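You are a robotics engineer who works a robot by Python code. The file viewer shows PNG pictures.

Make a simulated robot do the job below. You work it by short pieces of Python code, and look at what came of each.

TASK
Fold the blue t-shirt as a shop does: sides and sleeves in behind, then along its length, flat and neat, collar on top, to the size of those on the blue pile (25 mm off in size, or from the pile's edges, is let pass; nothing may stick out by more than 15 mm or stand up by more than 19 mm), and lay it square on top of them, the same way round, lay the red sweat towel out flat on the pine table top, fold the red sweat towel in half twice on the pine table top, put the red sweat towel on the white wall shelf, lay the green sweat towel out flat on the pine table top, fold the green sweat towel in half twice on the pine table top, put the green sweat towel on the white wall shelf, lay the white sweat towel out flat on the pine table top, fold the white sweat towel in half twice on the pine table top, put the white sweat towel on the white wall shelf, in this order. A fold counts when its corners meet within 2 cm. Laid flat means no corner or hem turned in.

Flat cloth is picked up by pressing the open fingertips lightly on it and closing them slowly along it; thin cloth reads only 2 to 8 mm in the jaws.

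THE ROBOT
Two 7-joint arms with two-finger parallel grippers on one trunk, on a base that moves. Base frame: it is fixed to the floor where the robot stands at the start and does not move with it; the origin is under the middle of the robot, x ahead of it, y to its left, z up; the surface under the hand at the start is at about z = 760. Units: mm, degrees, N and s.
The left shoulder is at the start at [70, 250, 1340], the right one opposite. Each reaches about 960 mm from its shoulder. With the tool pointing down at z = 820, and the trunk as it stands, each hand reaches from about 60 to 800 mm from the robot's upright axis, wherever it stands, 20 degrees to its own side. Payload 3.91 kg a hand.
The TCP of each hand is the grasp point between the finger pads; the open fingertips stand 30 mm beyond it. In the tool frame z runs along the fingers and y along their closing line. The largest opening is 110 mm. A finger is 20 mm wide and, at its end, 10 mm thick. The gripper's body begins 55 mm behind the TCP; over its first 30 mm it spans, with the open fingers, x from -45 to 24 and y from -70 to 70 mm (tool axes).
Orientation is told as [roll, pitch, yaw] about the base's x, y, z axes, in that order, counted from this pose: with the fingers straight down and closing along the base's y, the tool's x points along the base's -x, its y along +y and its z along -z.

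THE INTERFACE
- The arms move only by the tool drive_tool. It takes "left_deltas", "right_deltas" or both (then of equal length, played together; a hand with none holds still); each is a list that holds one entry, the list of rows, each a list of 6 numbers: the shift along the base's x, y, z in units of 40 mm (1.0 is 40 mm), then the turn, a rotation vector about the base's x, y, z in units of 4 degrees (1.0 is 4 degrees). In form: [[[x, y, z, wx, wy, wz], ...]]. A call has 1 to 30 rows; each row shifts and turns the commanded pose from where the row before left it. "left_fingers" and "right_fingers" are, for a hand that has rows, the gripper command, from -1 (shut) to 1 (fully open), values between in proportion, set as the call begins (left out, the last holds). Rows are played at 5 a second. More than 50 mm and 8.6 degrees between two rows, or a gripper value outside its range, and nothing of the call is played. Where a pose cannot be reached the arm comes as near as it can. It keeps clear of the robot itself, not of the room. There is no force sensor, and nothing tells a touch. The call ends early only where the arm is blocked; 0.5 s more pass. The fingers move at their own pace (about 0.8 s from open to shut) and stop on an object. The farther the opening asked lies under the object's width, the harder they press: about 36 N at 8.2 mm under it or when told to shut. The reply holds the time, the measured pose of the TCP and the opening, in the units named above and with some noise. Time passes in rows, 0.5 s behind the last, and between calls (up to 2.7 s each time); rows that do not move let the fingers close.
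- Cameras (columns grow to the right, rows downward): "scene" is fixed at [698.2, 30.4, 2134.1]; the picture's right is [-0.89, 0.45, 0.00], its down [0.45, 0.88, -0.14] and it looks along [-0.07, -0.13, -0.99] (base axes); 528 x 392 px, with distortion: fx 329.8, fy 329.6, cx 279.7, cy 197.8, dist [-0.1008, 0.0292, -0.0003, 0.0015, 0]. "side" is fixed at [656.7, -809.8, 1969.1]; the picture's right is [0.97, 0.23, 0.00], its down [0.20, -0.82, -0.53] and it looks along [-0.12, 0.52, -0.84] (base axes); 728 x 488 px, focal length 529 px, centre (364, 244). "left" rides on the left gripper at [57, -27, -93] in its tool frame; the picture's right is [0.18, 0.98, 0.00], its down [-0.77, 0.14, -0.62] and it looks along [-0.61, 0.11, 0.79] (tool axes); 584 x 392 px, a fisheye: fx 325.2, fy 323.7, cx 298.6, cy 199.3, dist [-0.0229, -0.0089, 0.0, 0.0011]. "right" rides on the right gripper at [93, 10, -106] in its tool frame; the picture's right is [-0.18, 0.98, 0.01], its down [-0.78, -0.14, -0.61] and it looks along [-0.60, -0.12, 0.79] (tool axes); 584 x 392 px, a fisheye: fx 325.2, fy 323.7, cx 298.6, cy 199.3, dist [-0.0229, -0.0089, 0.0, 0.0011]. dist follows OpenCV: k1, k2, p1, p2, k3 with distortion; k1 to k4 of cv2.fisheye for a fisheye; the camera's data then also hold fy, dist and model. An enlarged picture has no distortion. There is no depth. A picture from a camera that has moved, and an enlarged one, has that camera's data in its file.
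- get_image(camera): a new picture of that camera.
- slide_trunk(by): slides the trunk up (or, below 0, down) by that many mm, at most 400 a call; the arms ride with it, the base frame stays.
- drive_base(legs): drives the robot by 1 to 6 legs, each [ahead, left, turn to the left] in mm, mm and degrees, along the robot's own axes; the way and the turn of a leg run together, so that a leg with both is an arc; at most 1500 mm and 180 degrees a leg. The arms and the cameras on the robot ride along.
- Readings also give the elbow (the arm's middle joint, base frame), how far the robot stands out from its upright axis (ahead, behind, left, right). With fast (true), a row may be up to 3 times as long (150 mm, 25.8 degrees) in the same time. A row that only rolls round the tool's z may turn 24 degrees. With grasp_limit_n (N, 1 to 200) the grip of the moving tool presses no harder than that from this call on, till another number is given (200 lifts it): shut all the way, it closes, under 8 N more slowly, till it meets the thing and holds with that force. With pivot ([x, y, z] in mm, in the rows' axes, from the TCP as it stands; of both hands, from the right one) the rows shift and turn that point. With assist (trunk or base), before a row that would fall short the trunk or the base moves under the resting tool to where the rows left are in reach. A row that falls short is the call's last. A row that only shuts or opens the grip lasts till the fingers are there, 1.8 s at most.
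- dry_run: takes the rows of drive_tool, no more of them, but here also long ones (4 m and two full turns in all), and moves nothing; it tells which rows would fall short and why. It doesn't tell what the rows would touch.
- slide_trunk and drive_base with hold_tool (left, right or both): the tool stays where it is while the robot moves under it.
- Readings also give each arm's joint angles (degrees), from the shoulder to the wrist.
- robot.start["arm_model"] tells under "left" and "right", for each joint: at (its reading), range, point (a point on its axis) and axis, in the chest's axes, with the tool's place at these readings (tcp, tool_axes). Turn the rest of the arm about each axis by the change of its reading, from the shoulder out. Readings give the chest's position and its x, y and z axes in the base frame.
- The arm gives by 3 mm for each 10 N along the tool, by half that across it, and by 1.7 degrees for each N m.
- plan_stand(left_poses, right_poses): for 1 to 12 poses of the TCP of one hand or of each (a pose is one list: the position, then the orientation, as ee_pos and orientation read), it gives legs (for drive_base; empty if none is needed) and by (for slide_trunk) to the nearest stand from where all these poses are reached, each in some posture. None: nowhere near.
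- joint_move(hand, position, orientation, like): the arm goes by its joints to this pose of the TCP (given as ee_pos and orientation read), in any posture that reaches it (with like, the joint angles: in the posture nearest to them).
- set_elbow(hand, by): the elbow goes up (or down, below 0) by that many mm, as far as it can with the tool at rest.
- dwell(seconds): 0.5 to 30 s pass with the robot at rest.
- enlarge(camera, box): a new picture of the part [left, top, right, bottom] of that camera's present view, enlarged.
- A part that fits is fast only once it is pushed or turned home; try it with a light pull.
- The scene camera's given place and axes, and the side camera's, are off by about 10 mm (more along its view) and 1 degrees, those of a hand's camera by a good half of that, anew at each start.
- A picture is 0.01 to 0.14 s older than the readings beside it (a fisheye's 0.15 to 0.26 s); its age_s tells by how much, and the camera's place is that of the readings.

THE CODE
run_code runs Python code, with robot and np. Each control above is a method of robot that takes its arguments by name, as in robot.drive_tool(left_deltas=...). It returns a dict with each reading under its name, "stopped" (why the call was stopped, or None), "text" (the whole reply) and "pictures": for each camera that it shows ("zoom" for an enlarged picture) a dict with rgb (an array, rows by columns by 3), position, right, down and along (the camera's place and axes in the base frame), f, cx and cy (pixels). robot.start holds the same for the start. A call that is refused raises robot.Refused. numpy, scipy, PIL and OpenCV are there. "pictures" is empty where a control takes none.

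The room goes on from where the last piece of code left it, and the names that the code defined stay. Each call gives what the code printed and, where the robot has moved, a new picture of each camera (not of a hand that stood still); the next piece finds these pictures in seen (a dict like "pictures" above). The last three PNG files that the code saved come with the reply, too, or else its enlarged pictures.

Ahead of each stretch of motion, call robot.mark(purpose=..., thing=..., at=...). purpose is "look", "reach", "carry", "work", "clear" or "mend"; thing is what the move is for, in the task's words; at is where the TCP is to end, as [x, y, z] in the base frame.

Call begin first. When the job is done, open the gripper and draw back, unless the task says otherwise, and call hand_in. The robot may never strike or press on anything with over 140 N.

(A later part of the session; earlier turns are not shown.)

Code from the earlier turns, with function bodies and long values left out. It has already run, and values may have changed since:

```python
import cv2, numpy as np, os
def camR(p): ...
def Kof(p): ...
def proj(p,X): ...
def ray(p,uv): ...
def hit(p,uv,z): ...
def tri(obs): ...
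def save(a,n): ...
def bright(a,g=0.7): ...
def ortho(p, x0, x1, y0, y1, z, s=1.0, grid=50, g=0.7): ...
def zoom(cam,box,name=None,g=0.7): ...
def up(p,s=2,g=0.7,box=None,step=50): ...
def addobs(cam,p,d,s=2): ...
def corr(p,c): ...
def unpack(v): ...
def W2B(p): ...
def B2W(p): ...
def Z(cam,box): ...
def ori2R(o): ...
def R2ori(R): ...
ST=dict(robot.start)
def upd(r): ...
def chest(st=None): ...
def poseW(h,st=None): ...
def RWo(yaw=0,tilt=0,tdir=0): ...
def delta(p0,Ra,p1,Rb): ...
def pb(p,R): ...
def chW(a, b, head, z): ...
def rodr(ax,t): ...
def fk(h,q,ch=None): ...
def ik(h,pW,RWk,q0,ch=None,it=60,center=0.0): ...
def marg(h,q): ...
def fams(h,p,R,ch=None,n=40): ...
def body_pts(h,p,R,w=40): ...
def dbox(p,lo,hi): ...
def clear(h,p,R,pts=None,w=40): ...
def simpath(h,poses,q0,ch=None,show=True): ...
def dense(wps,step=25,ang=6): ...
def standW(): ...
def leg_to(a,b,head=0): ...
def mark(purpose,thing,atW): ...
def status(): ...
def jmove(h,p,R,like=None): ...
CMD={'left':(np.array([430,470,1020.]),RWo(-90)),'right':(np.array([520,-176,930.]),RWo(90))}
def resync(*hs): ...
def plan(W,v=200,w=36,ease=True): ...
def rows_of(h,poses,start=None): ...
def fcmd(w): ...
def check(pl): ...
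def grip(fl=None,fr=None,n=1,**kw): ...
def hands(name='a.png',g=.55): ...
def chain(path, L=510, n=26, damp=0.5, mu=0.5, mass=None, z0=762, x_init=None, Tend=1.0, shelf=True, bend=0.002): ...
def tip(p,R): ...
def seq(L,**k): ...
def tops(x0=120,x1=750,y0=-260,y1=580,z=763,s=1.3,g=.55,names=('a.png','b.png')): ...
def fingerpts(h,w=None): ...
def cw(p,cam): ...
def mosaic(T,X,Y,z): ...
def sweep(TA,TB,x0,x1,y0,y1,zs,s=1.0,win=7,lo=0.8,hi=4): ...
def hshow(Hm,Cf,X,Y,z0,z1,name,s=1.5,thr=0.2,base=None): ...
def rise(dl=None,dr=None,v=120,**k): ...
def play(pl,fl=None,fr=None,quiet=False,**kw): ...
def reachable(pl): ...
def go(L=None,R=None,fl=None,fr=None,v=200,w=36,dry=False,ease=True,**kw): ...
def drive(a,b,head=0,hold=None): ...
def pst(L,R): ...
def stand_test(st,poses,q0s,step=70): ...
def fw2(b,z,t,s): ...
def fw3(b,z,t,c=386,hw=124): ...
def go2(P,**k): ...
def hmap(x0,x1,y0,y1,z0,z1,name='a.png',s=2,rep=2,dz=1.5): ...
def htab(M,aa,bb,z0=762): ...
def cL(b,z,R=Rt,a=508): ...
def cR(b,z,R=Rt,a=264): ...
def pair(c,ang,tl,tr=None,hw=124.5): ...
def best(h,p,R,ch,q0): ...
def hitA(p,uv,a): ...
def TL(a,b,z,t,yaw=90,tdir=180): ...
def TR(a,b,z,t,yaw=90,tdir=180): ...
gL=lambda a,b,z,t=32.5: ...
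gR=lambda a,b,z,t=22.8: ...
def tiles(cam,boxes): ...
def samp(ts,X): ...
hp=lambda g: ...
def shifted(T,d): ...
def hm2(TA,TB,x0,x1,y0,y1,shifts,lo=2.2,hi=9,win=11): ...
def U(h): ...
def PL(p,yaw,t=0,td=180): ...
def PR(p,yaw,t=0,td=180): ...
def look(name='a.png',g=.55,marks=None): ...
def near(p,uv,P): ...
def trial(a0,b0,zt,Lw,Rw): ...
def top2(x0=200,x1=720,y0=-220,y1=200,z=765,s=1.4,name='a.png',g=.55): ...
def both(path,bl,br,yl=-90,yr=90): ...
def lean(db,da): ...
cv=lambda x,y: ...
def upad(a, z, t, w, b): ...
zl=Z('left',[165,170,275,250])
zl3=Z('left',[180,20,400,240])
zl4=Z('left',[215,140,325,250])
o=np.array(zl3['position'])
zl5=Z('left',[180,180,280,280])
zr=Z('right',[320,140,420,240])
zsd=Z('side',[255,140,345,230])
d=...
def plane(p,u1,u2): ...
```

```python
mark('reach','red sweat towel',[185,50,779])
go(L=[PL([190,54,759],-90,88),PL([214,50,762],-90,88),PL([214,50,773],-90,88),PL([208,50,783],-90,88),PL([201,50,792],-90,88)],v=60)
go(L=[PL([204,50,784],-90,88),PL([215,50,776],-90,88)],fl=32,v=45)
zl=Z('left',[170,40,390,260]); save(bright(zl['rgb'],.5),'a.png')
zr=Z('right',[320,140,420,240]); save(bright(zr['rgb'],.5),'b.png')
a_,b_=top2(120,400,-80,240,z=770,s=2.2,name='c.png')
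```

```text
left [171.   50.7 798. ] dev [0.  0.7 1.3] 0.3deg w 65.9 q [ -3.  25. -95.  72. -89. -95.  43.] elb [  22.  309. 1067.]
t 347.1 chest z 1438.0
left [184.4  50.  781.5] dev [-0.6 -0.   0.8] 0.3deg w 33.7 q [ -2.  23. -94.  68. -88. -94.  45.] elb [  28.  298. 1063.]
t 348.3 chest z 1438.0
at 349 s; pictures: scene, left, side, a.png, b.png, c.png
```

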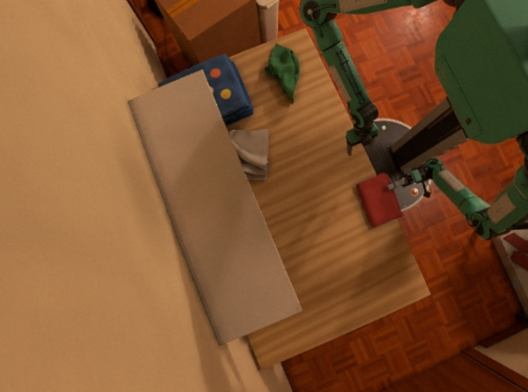

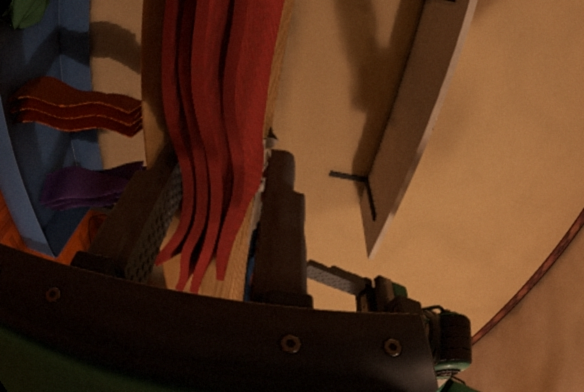

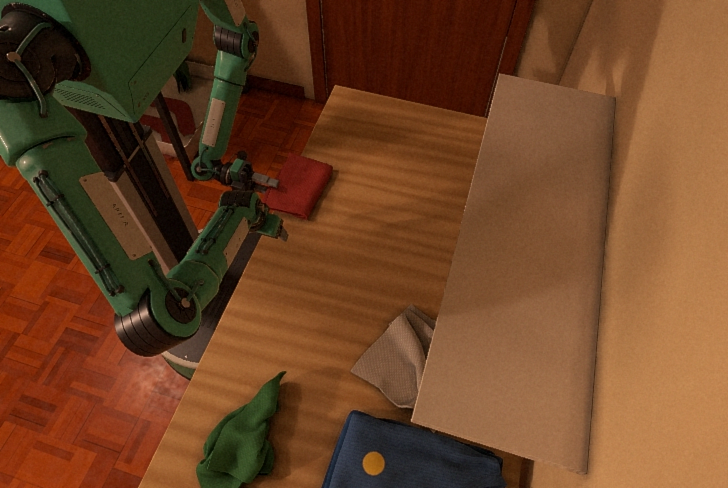

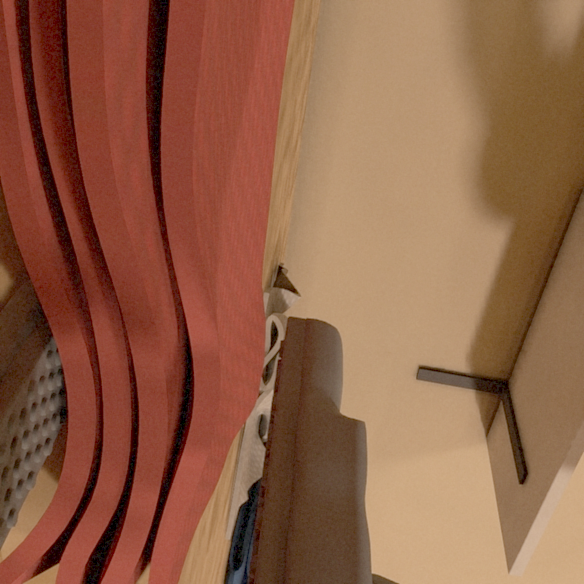

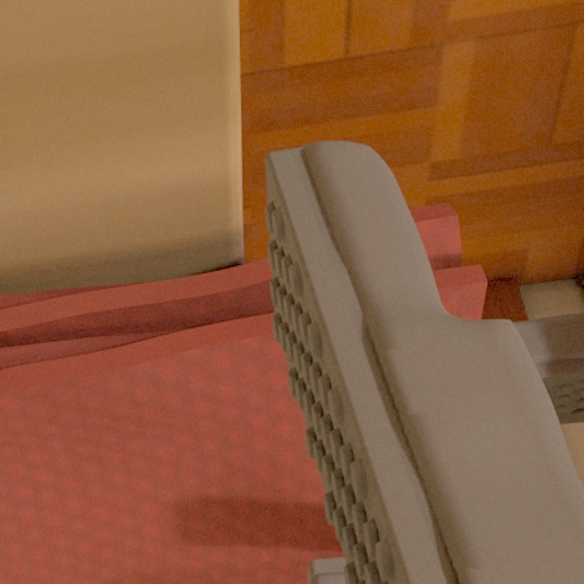

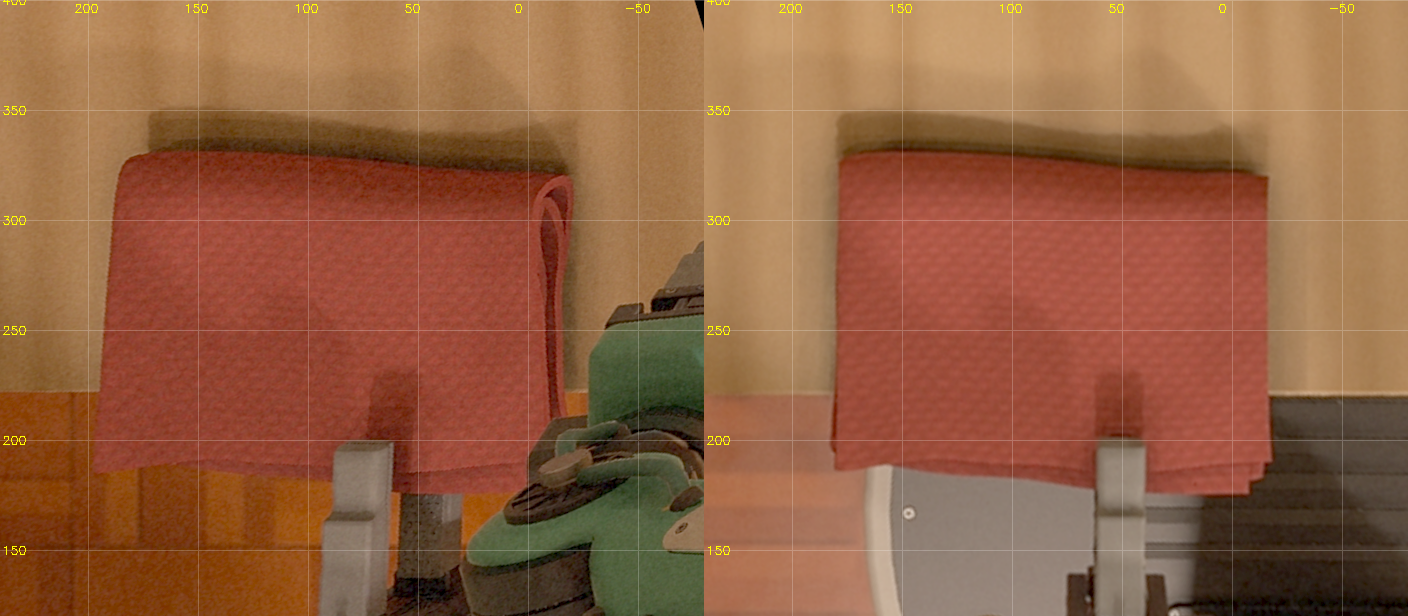

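```python
zl=Z('left',[145,220,255,330]); save(bright(zl['rgb'],.5),'a.png')
zs=Z('scene',[368,160,404,196]); save(bright(zs['rgb'],.6),'b.png')
zr=Z('right',[370,160,420,210]); save(bright(zr['rgb'],.5),'c.png')
```

```text
at 349 s; pictures: a.png, b.png, c.png
```

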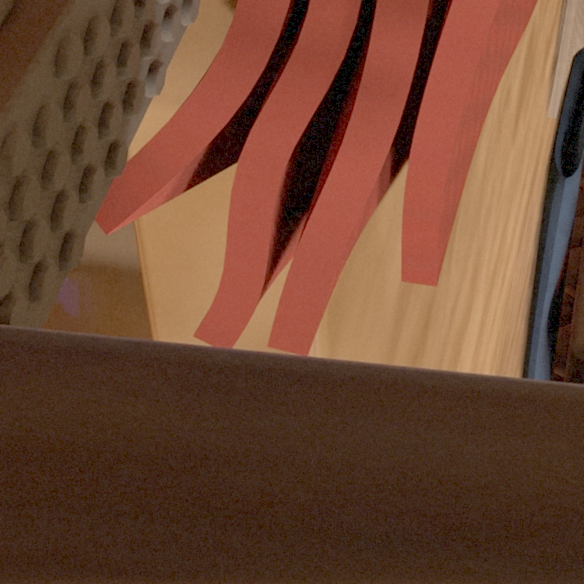

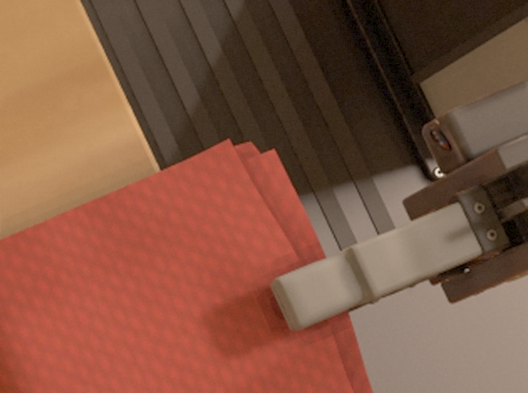

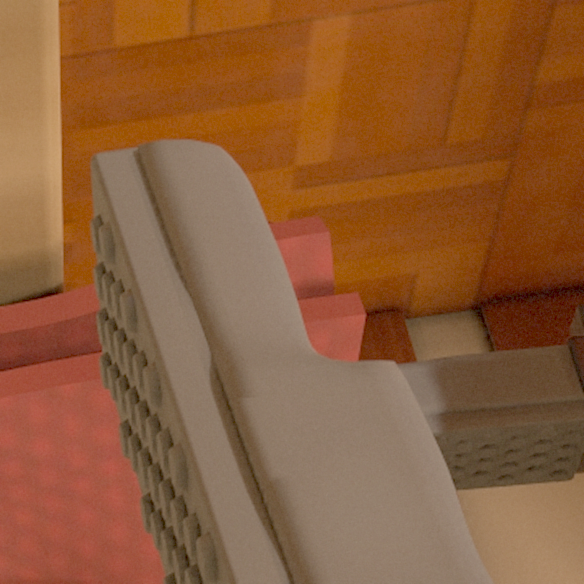

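```python
P={}
for n,ul,us in [('top',(437,286),(229,139)),('3rd',(307,355),(275,149)),('2nd',(232,348),(251,141))]:
    X,e=tri([(zl,ul),(zs,us)]); P[n]=X; print(n,X,e)
print('3rd R',tri([(zl,(307,355)),(zr,(365,314))]),'2nd R',tri([(zl,(232,348)),(zr,(330,231))]))
d=ray(zl,(108,234))[0]; o=np.array(zl['position']); print('bottom',[o+d*(b-o[1])/d[1] for b in (0,-5,-10,-15)])
for i in P:
    for j in P:
        if i<j: print(i,j,P[i]-P[j],np.linalg.norm(P[i]-P[j]).round(1))
for n,us,z in [('top',(229,139),779),('3rd',(275,149),769),('2nd',(251,141),764)]: print(n,hit(zs,us,z))
```

```text
top [197.3 -14.8 781.6] [array([ 3.6, 25.8]), array([-4. ,  6.7])]
3rd [179.3  -4.8 772.1] [array([ 4. , 33.2]), array([-4.7,  7.3])]
2nd [183.2 -11.8 762.9] [array([ 3.7, 33.9]), array([-4.8,  7.8])]
3rd R (array([172.1,   7.5, 772.4]), [array([-18.2,  26.6]), array([-15. ,  12.9])]) 2nd R (array([176.3,  -0.8, 763.3]), [array([-21.1,  31.9]), array([-19.3,  15.7])])
bottom [array([190.8,   0. , 747.8]), array([194.5,  -5. , 745.8]), array([198.2, -10. , 743.8]), array([201.8, -15. , 741.8])]
3rd top [-18.1  10.   -9.5] 22.7
2nd top [-14.2   3.  -18.7] 23.7
2nd 3rd [ 3.9 -7.  -9.2] 12.2
top [193.8 -16.8 779. ]
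3rd [175.2  -6.9 769. ]
2nd [180.5 -13.8 764. ]
at 349 s; pictures: none, as the robot has not moved
```

```python
def rpad(a,b,z,t,w): # right pose (yaw 0, leaning to -b) from the place of the lower pad's edge
    return PR([a,b+w/2*np.cos(np.radians(t)),z+w/2*np.sin(np.radians(t))],0,t,-90)
pre=rpad(200,-48,780,50,32)
pl=go(R=[PR([235,-85,830],45,35,-90),pre],dry=True,v=120,w=40)
print(len(pl['right']))
simpath('right',pl['right']+[rpad(200,-3,774,50,32),PR([205,12,830],0,50,-90),PR([175,22,800],0,50,-90)],ST['right_joint angles']);
```

```text
right err 0 margin 33 clear shelf/wall/table [391.6 656.1  32.3] q end [  6.1  30.  -74.2  95.6  52.6 -25.1  41.9] elbow [  81. -522. 1086.]
rows 13 dry: every row is in reach
13
right err 0 margin 33 clear shelf/wall/table [391.6 656.1  26.3] q end [  3.4  23.2 -74.3  94.8  39.6 -28.   51.7] elbow [  65.9 -478.1 1064.9]
at 349 s; pictures: scene, side
```

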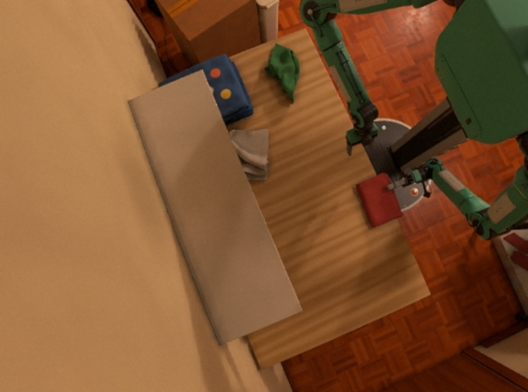

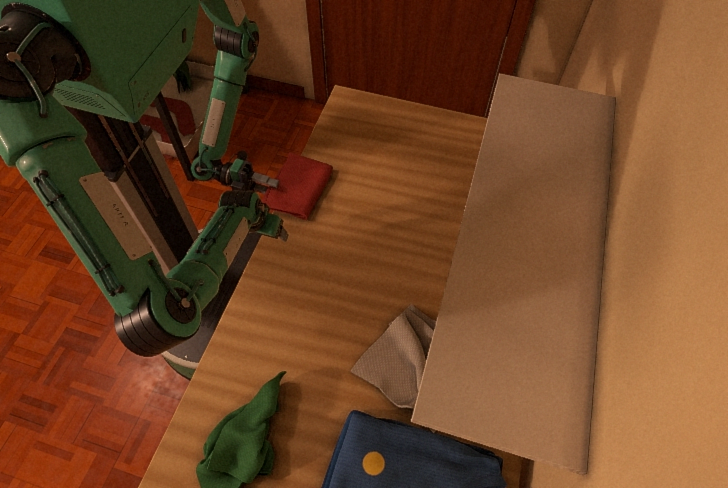

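```python
mark('mend','red sweat towel',[200,-60,812])
go(R=[PR([235,-85,830],45,35,-90),pre],fr=32,v=120,w=40)
zr=Z('right',[170,60,400,290]); save(bright(zr['rgb'],.5),'a.png')
```

```text
right [199.7 -61.2 811.5] dev [-0.3 -0.5  1. ] 0.2deg w 31.5 q [ 16.  31. -88.  96.  43. -18.  61.] elb [ 137. -532. 1102.]
t 351.5 chest z 1438.8
at 352 s; pictures: scene, right, side, a.png
```

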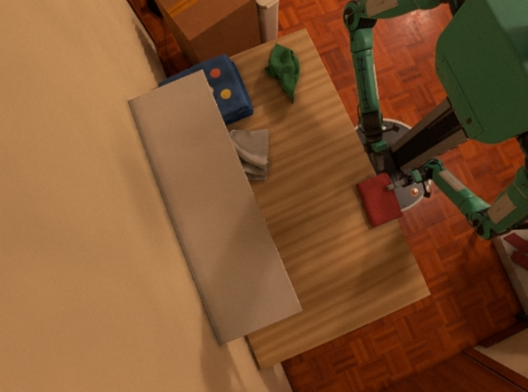

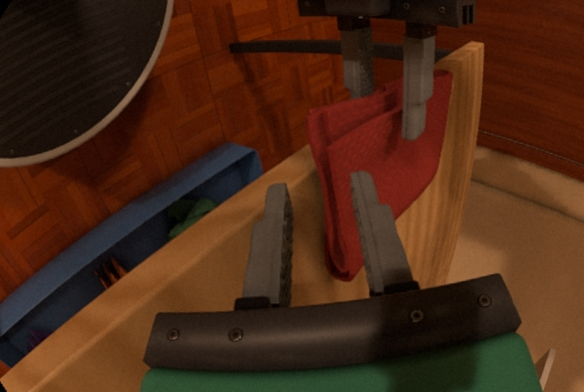

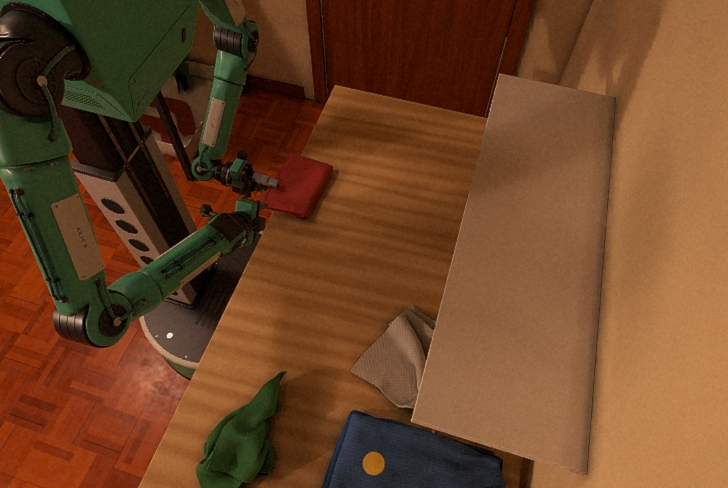

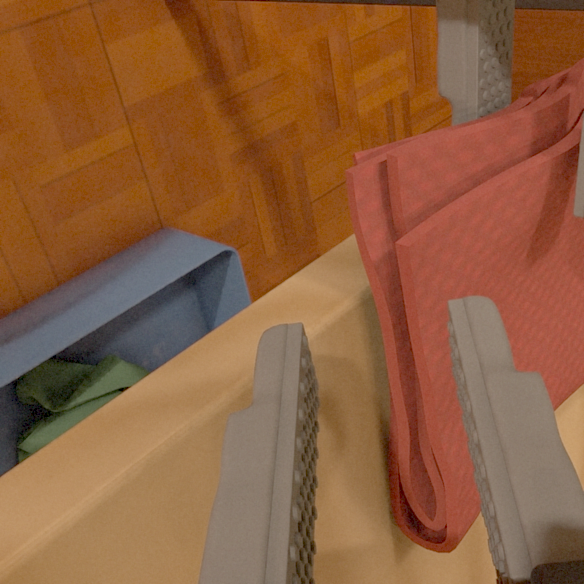

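```python
zr2=Z('right',[290,85,380,175]); save(bright(zr2['rgb'],.5),'a.png')
for n,uv in [('top',(409,247)),('3rd',(395,157)),('2nd',(352,171)),('bot',(356,155))]:
    print(n,[hit(zr,uv,z) for z in {'top':(778,780,782),'3rd':(770,772,774),'2nd':(761,763,765),'bot':(744,748,752)}[n]])
print(tri([(zr,(409,247)),(zl,(437,286))]),tri([(zr,(395,157)),(zl,(307,355))]),tri([(zr,(352,171)),(zl,(232,348))]),tri([(zr,(356,155)),(zl,(108,234))]),sep='\n')
print('table edge',hit(zr,(200,400),760),hit(zr,(330,300),760))
```

```text
top [array([196.6,  -5.1, 778. ]), array([194.9,  -7.6, 780. ]), array([193.1, -10. , 782. ])]
3rd [array([176.5,   3.8, 770. ]), array([175.2,   1.4, 772. ]), array([173.8,  -1. , 774. ])]
2nd [array([178.3,  -3.5, 761. ]), array([177.1,  -5.7, 763. ]), array([175.8,  -7.8, 765. ])]
bot [array([185.1,  17.5, 744. ]), array([182.7,  13.2, 748. ]), array([180.4,   8.8, 752. ])]
(array([195.1,  -7.6, 780.8]), [array([2.5, 1.3]), array([-6. ,  3.1])])
(array([176.8,   3.3, 771.5]), [array([3.7, 2.7]), array([-11.2,   7.3])])
(array([179.7,  -2.9, 762.3]), [array([6. , 4.7]), array([-18.3,  12.7])])
(array([182. ,  10.7, 751.4]), [array([3.2, 2.6]), array([-11.7,   7.5])])
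table edge [208.1 -69.  760. ] [209.3 -20.2 760. ]
at 352 s; pictures: a.png
```

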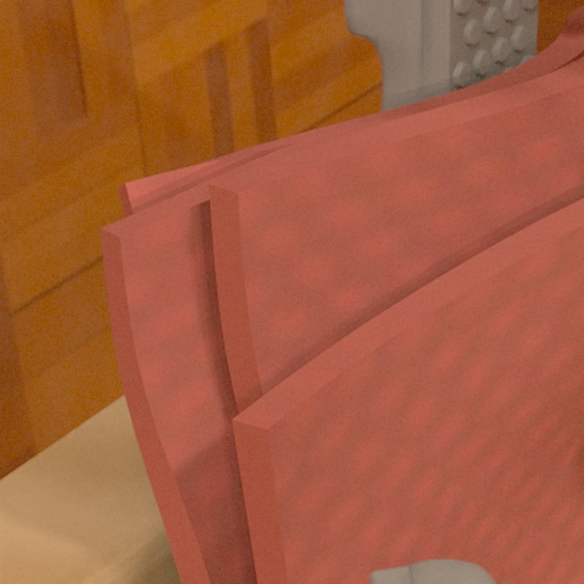

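```python
mark('mend','red sweat towel',[206,-14,803])
go(L=[PL([185,50,775],-90,88),PL([166,52,768],-90,88)],R=[rpad(203,-36,775,50,32),rpad(205,-22,772,50,32)],v=70)
r=upd(robot.dwell(seconds=0.5))
zr=Z('right',[230,90,390,250]); save(bright(zr['rgb'],.5),'a.png')
zl=Z('left',[150,40,370,260]); save(bright(zl['rgb'],.5),'b.png')
```

```text
left [135.6  51.9 774. ] dev [-0.4 -0.1  1.3] 0.2deg w 31.8 q [ -6.  22. -95.  64. -90. -98.  47.] elb [   3.  288. 1061.]
right [204.3 -34.6 803.8] dev [-0.7  0.1  1.3] 0.3deg w 31.5 q [ 16.  28. -88.  93.  42. -18.  62.] elb [ 143. -508. 1089.]
t 353.0 chest z 1437.8
at 354 s; pictures: scene, right, left, side, a.png, b.png
```

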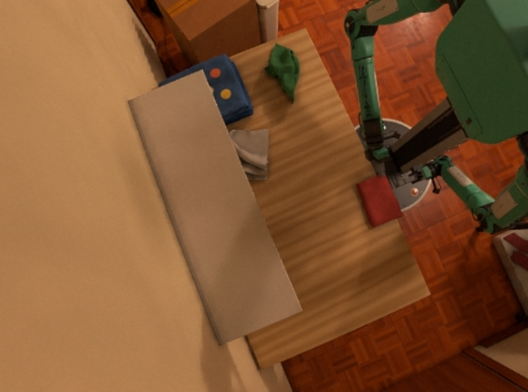

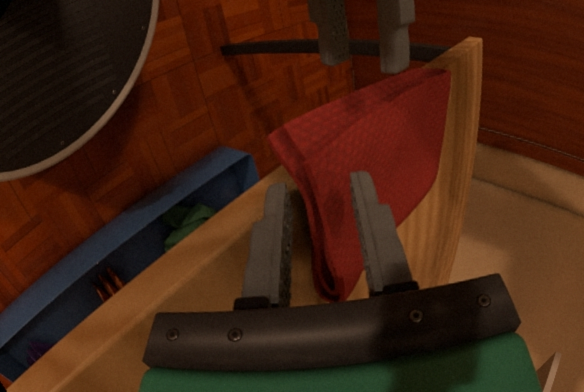

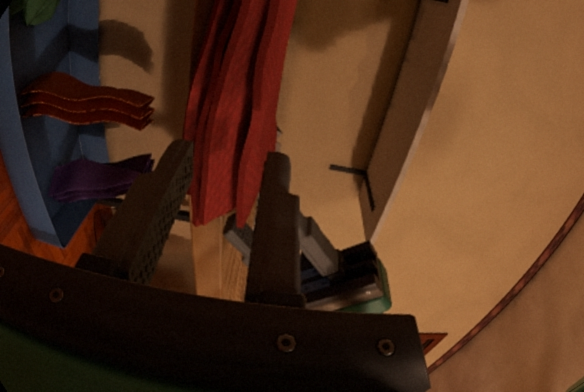

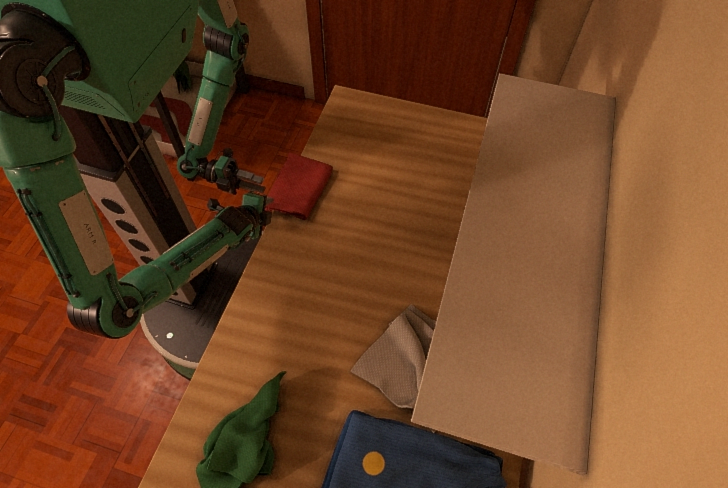

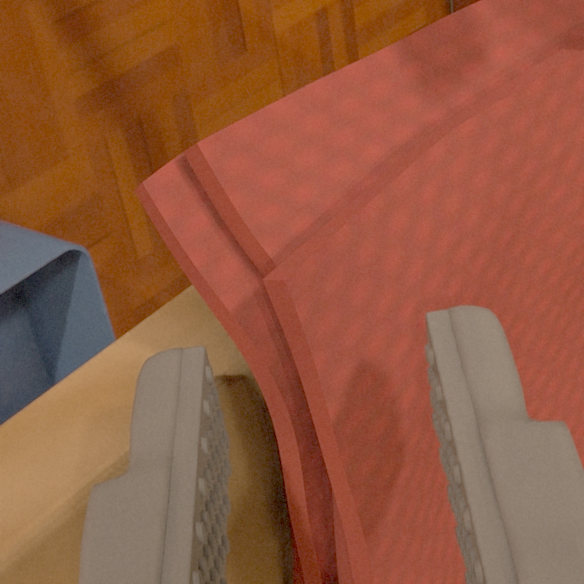

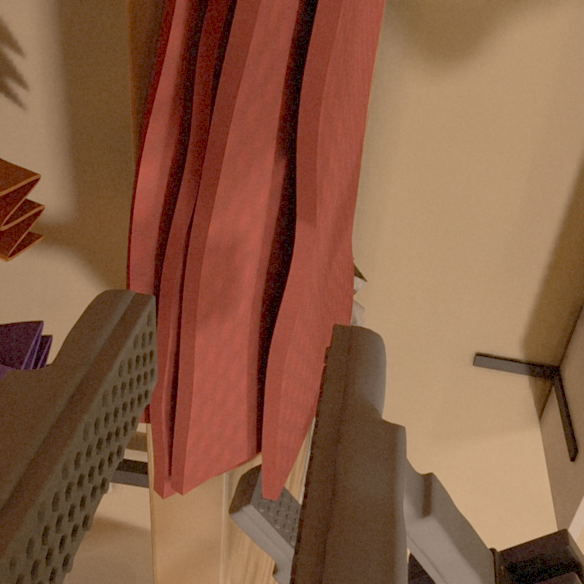

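```python
zl2=Z('left',[205,185,275,255]); save(bright(zl2['rgb'],.5),'a.png')
print('top lower',tri([(zr,(263,279)),(zl,(263,497))]),'\ntop upper',tri([(zr,(285,279)),(zl,(277,500))]))
print('3rd upper',tri([(zr,(197,146)),(zl,(182,494))]),'\n2nd upper',tri([(zr,(143,184)),(zl,(163,497))]))
p,R_=CMD['right']; tipc=p+R_[:,2]*30; print(tipc,R_)
for sx in(-10,10):
    P_=tipc-R_[:,1]*15.75+R_[:,0]*sx; print(P_,proj(zr,P_),proj(zl2,P_))
```

```text
top lower (array([192.1,  -8.8, 773.9]), [array([1.1, 0.4]), array([-0.6,  0.3])]) 
top upper (array([191.3,  -8.3, 777.9]), [array([0.5, 0.2]), array([-0.3,  0.1])])
3rd upper (array([178. ,   1.1, 755.5]), [array([3.9, 2.1]), array([-2.5,  1.6])]) 
2nd upper (array([182.7,  -6. , 749.1]), [array([6.1, 3.3]), array([-3.7,  2.6])])
[205.  -11.7 783.3] [[-1.   0.  -0. ]
 [-0.   0.6  0.8]
 [ 0.   0.8 -0.6]]
[215.  -21.8 771.2] [224.1 437.5] [285.4 273.2]
[195.  -21.8 771.2] [198.3 335.4] [247.7 411.2]
at 354 s; pictures: a.png
```

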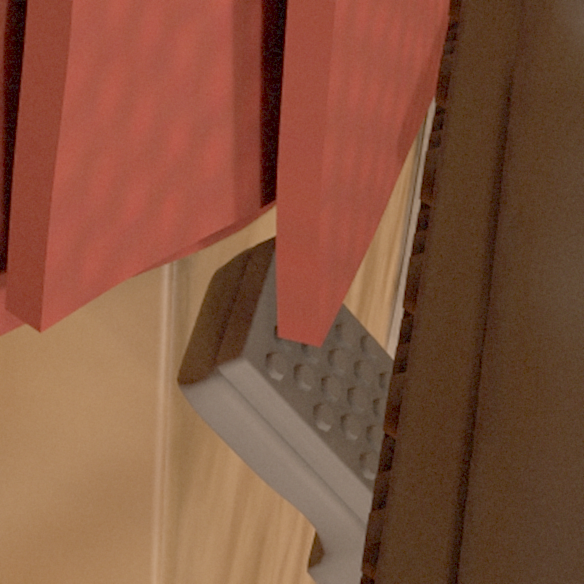

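```python
X,e=tri([(zr,(205,348)),(zl2,(243,356))]); print(X,e)
db=(-8.8+7)-X[1]; dz=771.5-X[2]; print(db,dz)
RB,RZ=-22+db,772+dz
go(R=[rpad(204,RB,RZ,50,32)],v=45)
zr=Z('right',[230,90,390,250]); zl2=Z('left',[190,160,290,260]); save(np.hstack([bright(zr['rgb'],.5),bright(zl2['rgb'],.5)]),'a.png')
```

```text
[199.6 -19.5 769.5] [array([1.7, 0.7]), array([-2.6,  1.5])]
17.653513669078055 2.032449622157287
right [203.1 -17.2 805.3] dev [-0.9 -0.2  0.7] 0.3deg w 31.6 q [ 15.  25. -87.  92.  40. -20.  62.] elb [ 138. -494. 1082.]
t 354.3 chest z 1437.8
at 354 s; pictures: scene, right, side, a.png
```

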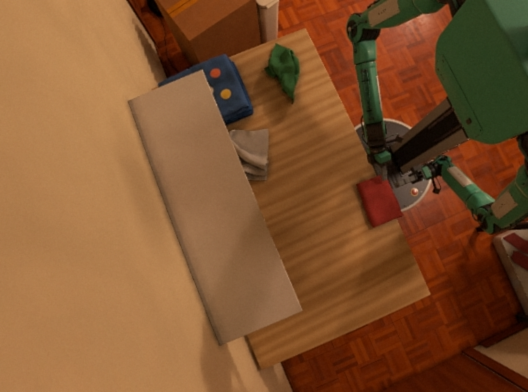

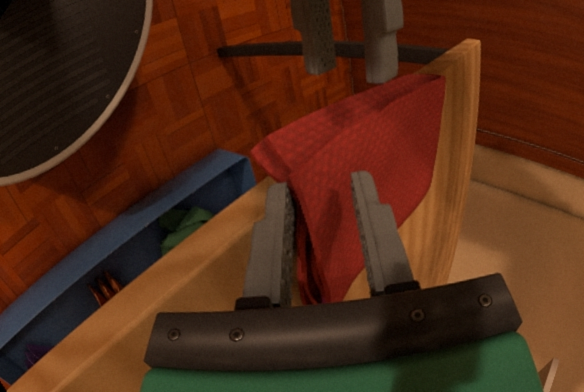

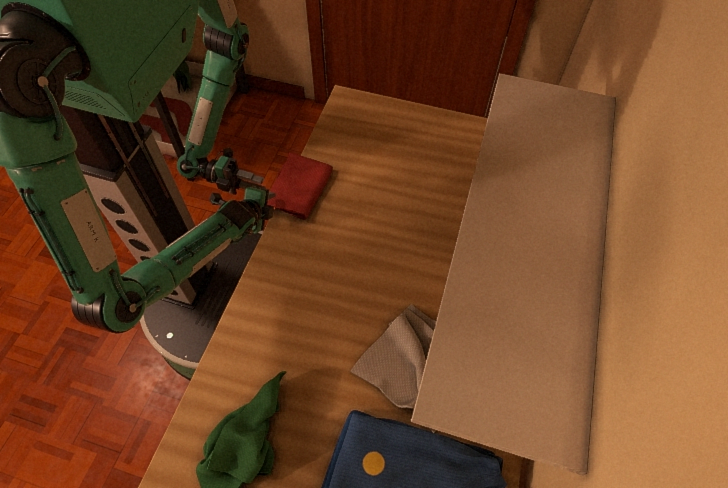

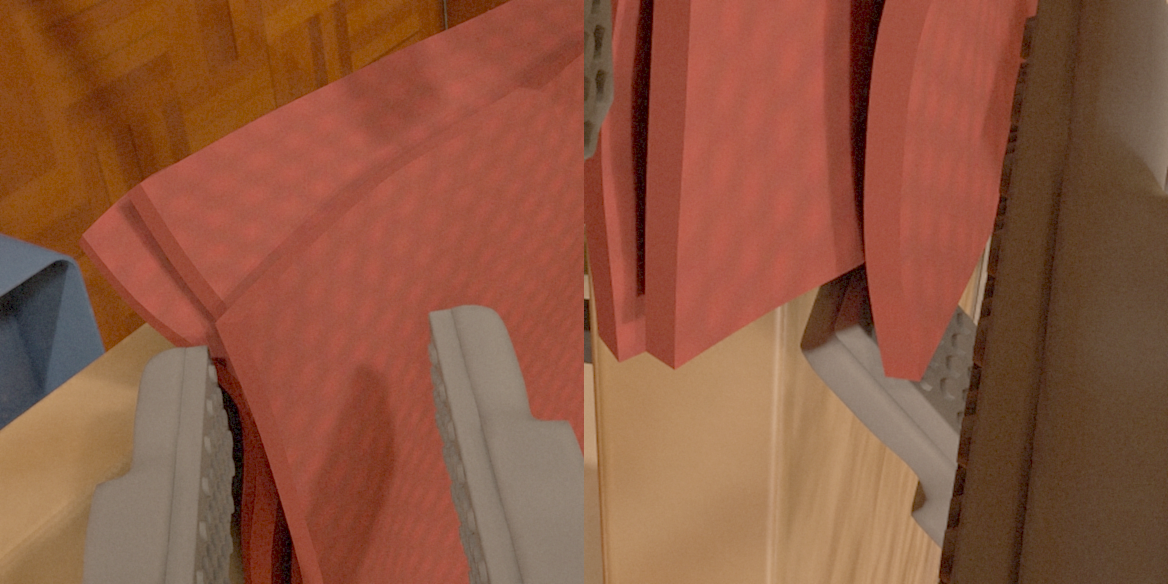

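```python
grip(None,0,n=4,grasp_limit_n=30)
zr=Z('right',[200,60,420,280]); zl=Z('left',[150,40,370,260]); save(np.hstack([bright(zr['rgb'],.5),bright(zl['rgb'],.5)]),'a.png')
a_,b_=top2(120,400,-80,240,z=770,s=2.2,name='c.png')
```

```text
right [203.2 -17.7 805.4] dev [-0.8 -0.7  0.8] 0.5deg w 4.0 q [ 15.  25. -87.  92.  40. -20.  62.] elb [ 137. -494. 1082.]
t 356.2 chest z 1437.8
at 356 s; pictures: scene, right, side, a.png, c.png
```

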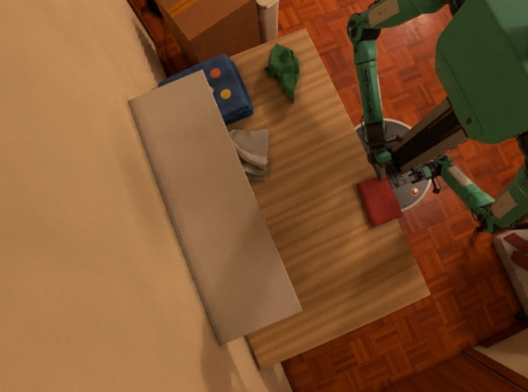

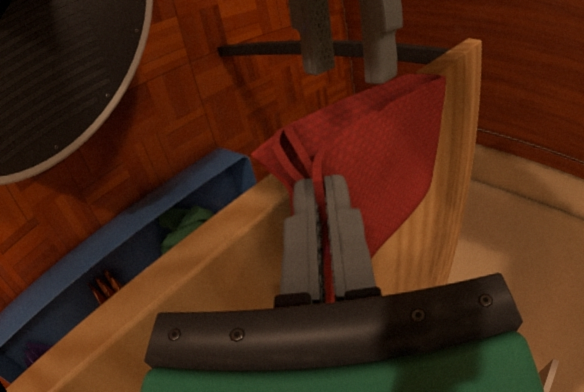

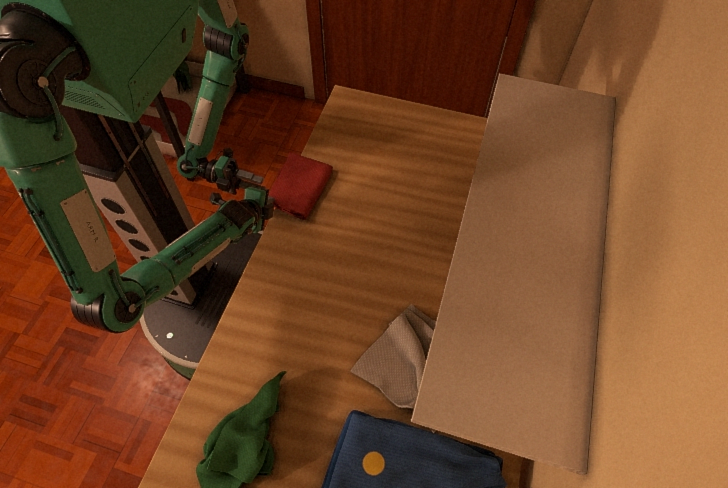

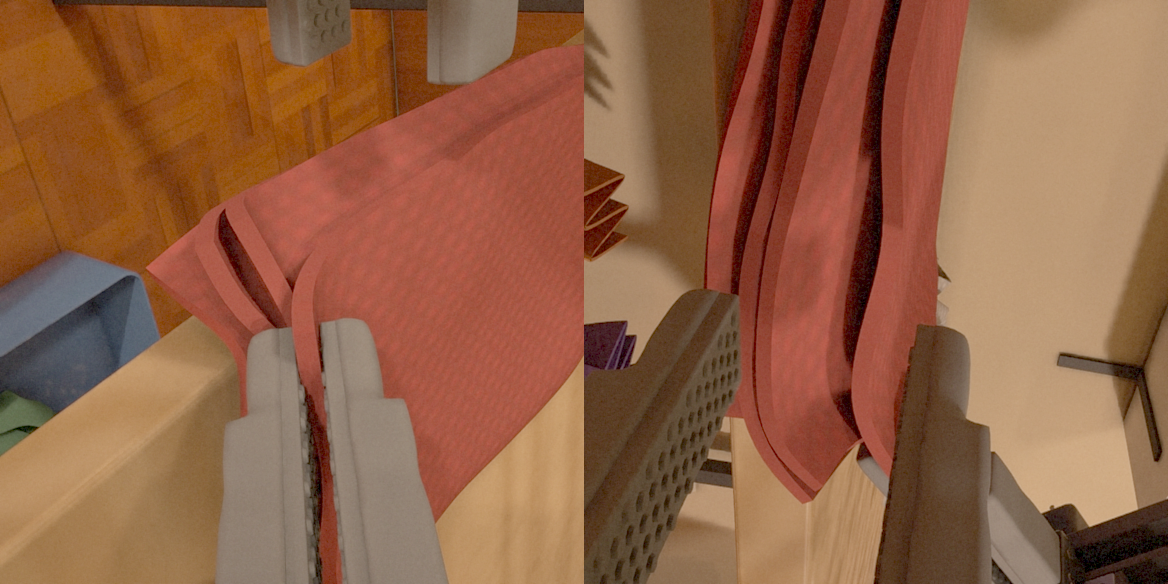

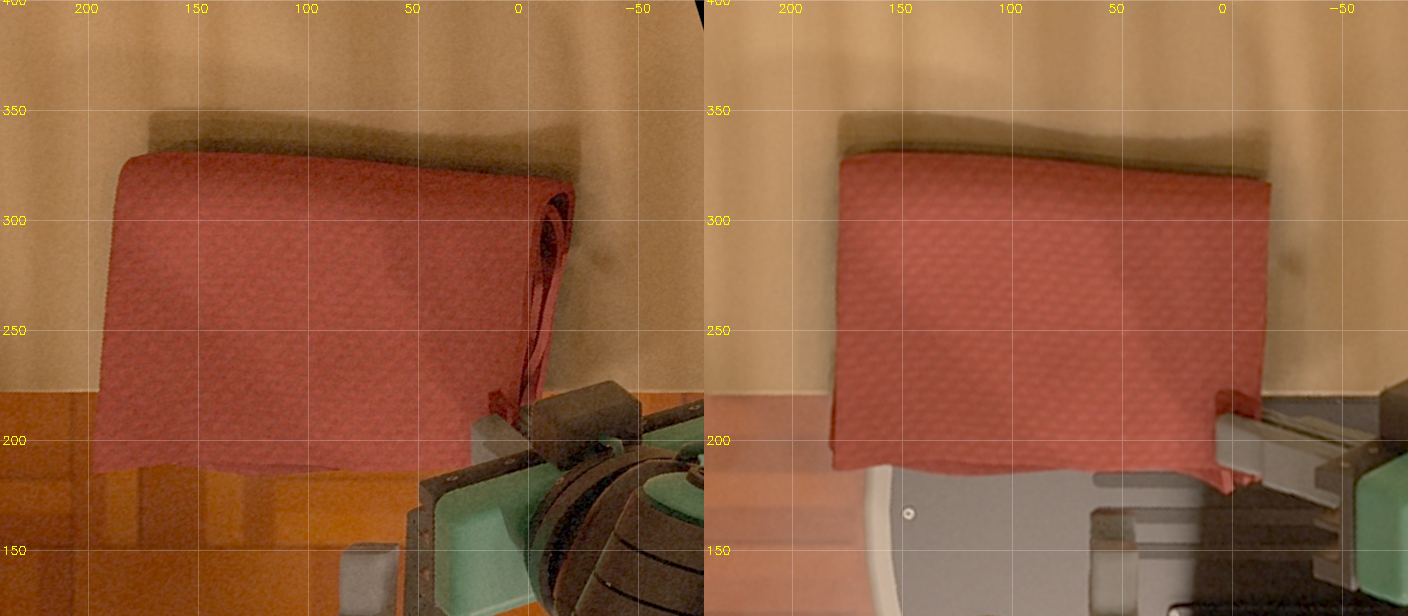

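```python
pc=rpad(204,RB,RZ,50,32); RT=pc[0]+pc[1][:,2]*30+[0,0,1]; print(RT)
go(R=[PR(RT+[2,-4,18],0,50,-90)],L=[PL([170,62,764],-90,88)],fl=26,v=45)
r=upd(robot.dwell(seconds=0.5))
zr=Z('right',[200,60,420,280]); zl=Z('left',[150,40,370,260]); save(np.hstack([bright(zr['rgb'],.5),bright(zl['rgb'],.5)]),'a.png')
```

```text
[204.    5.9 786.3]
left [139.5  61.8 769.5] dev [-0.5 -0.2  0.8] 0.2deg w 25.8 q [ -5.  22. -95.  64. -90. -97.  48.] elb [   5.  292. 1062.]
right [205.1 -21.3 822.8] dev [-0.9 -0.3  0.2] 0.4deg w 4.0 q [ 15.  27. -85.  96.  39. -23.  63.] elb [ 133. -503. 1085.]
t 357.3 chest z 1437.8
at 358 s; pictures: scene, right, left, side, a.png
```

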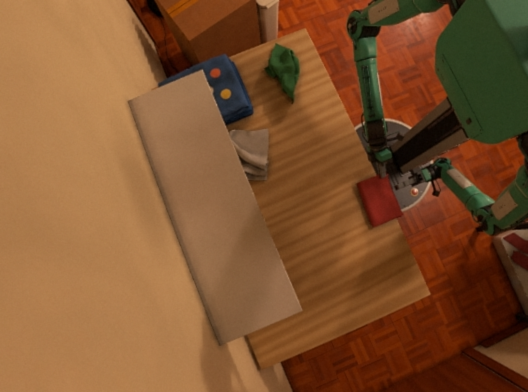

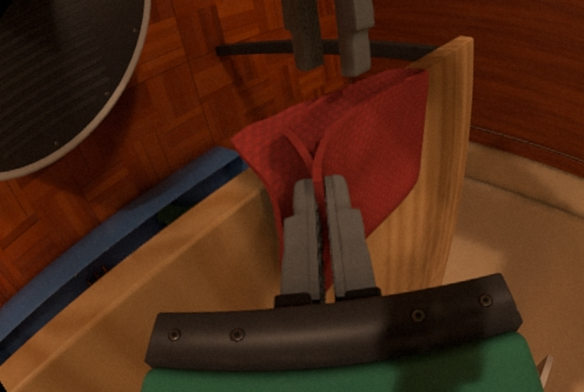

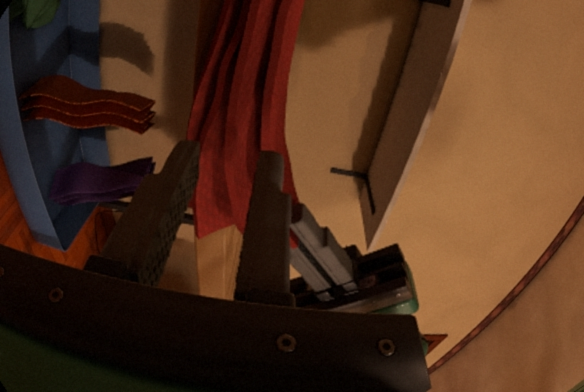

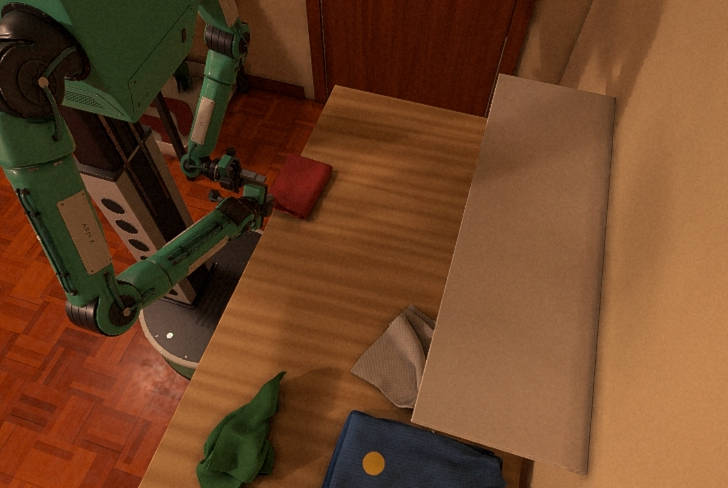

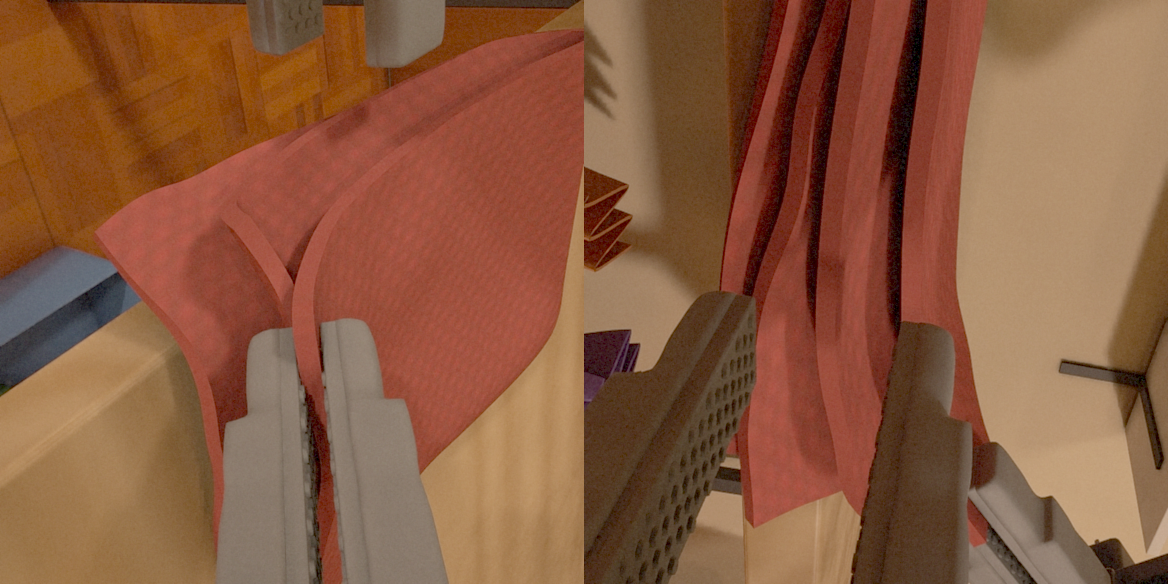

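```python
zr=Z('right',[285,150,355,220]); zs=Z('side',[258,185,308,225]); save(bright(zr['rgb'],.5),'a.png'); save(bright(zs['rgb'],.5),'b.png')
```

```text
at 358 s; pictures: a.png, b.png
```

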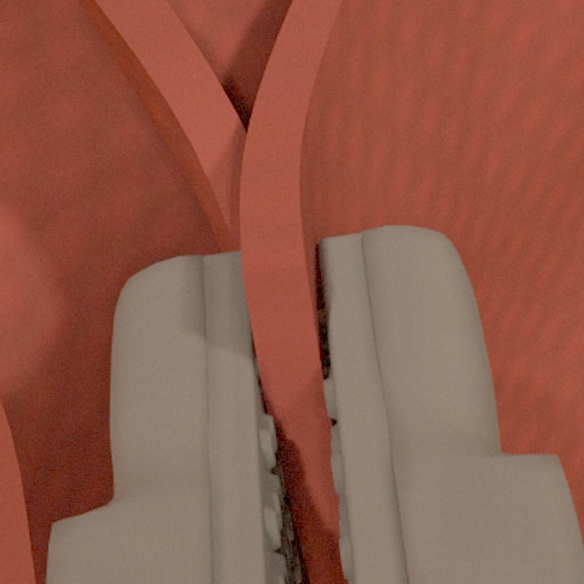

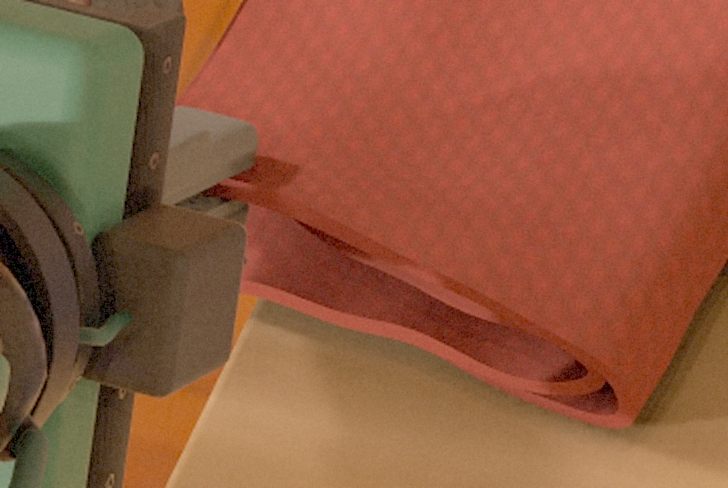

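```python
o=np.array(zl['position'])
def ata(p,uv,a):
    d=ray(p,uv)[0]; o=np.array(p['position']); return o+d*(a-o[0])/d[0]
for n,uvs,a in [('bot',[(140,290),(147,200),(172,100)],200),('2nd',[(178,290),(205,200),(225,100),(160,500)],184),('3rd',[(243,290),(243,200),(255,100),(250,420)],179),('top',[(328,290),(329,200),(338,100)],193)]:
    print(n,[ata(zl,uv,a) for uv in uvs])
print('pads',ata(zl,(171,297),170),ata(zl,(318,322),170),ata(zl,(367,335),170))
```

```text
bot [array([200. ,  54.7, 737.8]), array([200. ,  76.1, 740. ]), array([200. ,  97. , 745.4])]
2nd [array([184. ,  65.5, 750.7]), array([184. ,  85.2, 755.8]), array([184. , 103.4, 758.8]), array([184. ,   5.6, 746. ])]
3rd [array([179. ,  70.8, 764.5]), array([179. ,  88.6, 763.7]), array([179. , 105.8, 764.8]), array([179. ,  39.5, 767.6])]
top [array([193. ,  66.7, 780. ]), array([193. ,  86.2, 777.8]), array([193. , 104.8, 777.2])]
pads [170.   71.8 753.3] [170.   72.  780.1] [170.   71.1 789.4]
at 358 s; pictures: none, as the robot has not moved
```

```python
mark('mend','red sweat towel',[167,62,763])
go(L=[PL([174,62,757],-90,88),PL([189,62,757],-90,88)],v=45)
go(L=[PL([190,62,758],-90,88),PL([197,62,759],-90,88)],fl=15,v=20)
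grip(0,None,n=2,grasp_limit_n=30)
zr=Z('right',[200,60,420,280]); zl=Z('left',[150,40,370,260]); save(np.hstack([bright(zr['rgb'],.5),bright(zl['rgb'],.5)]),'a.png')
```

```text
left [158.4  62.3 763.1] dev [-0.6  0.3  1.4] 0.3deg w 25.8 q [ -4.  22. -94.  63. -89. -96.  49.] elb [  13.  289. 1060.]
t 359.1 chest z 1437.8
left [166.6  61.9 764.5] dev [-0.4 -0.1  0.8] 0.3deg w 15.2 q [ -4.  22. -94.  63. -89. -95.  49.] elb [  17.  291. 1061.]
t 360.2 chest z 1437.8
left [166.7  61.8 764.7] dev [-0.3 -0.2  1. ] 0.2deg w 2.7 q [ -3.  22. -95.  63. -88. -96.  49.] elb [  21.  289. 1060.]
t 361.4 chest z 1438.3
at 362 s; pictures: scene, left, side, a.png
```

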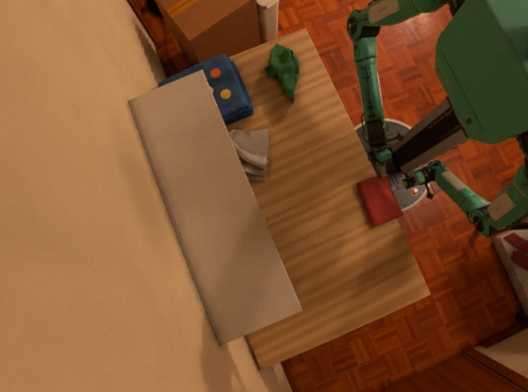

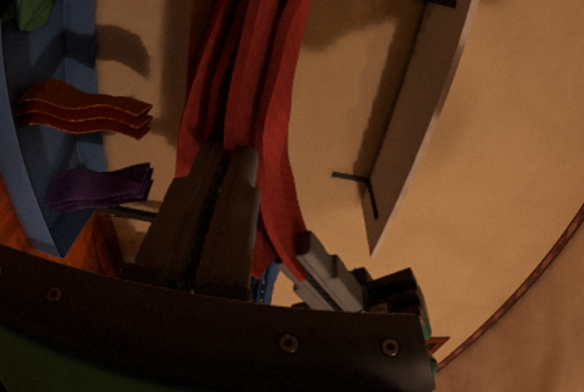

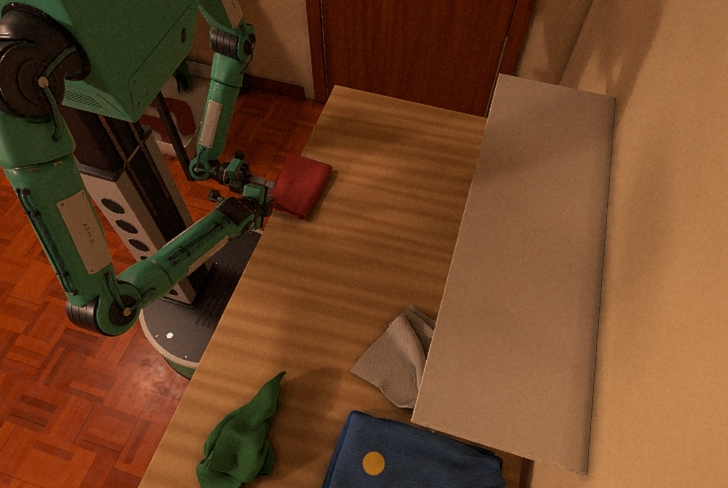

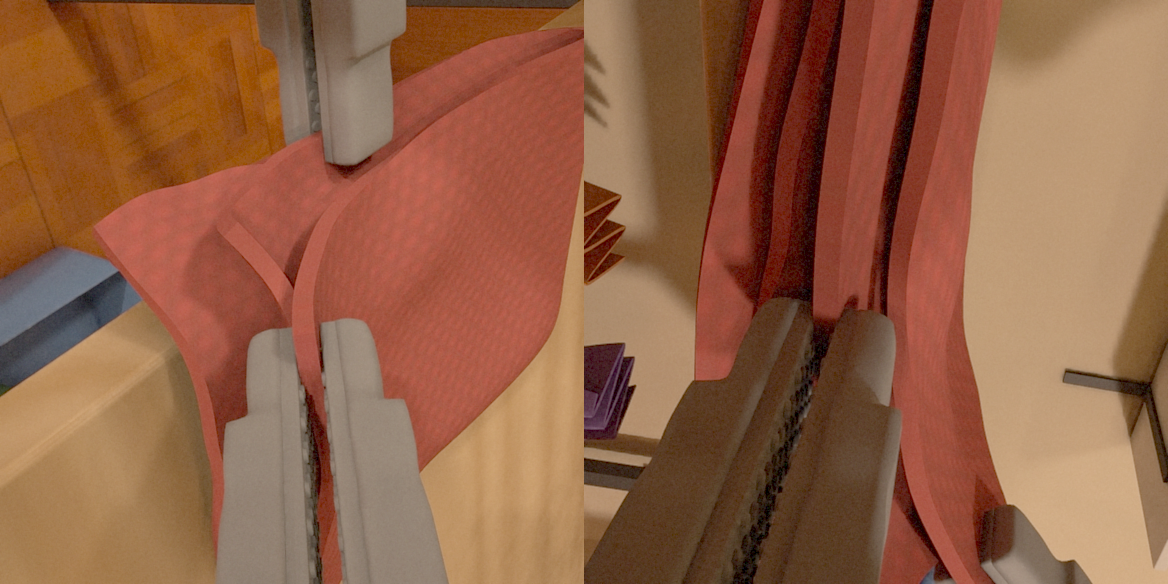

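```python
mark('mend','red sweat towel',[208,-24,836])
go(R=[PR(RT+[4,-7,30],0,50,-90)],fr=0,v=22,grasp_limit_n=2)
zr=Z('right',[200,60,420,280]); zl=Z('left',[150,100,370,320]); save(np.hstack([bright(zr['rgb'],.5),bright(zl['rgb'],.5)]),'a.png')
```

```text
right [206.8 -23.1 835.4] dev [-1.2  0.9  0.8] 0.3deg w 5.5 q [ 15.  28. -85.  98.  38. -24.  66.] elb [ 138. -508. 1089.]
t 363.1 chest z 1438.1
at 363 s; pictures: scene, right, side, a.png
```

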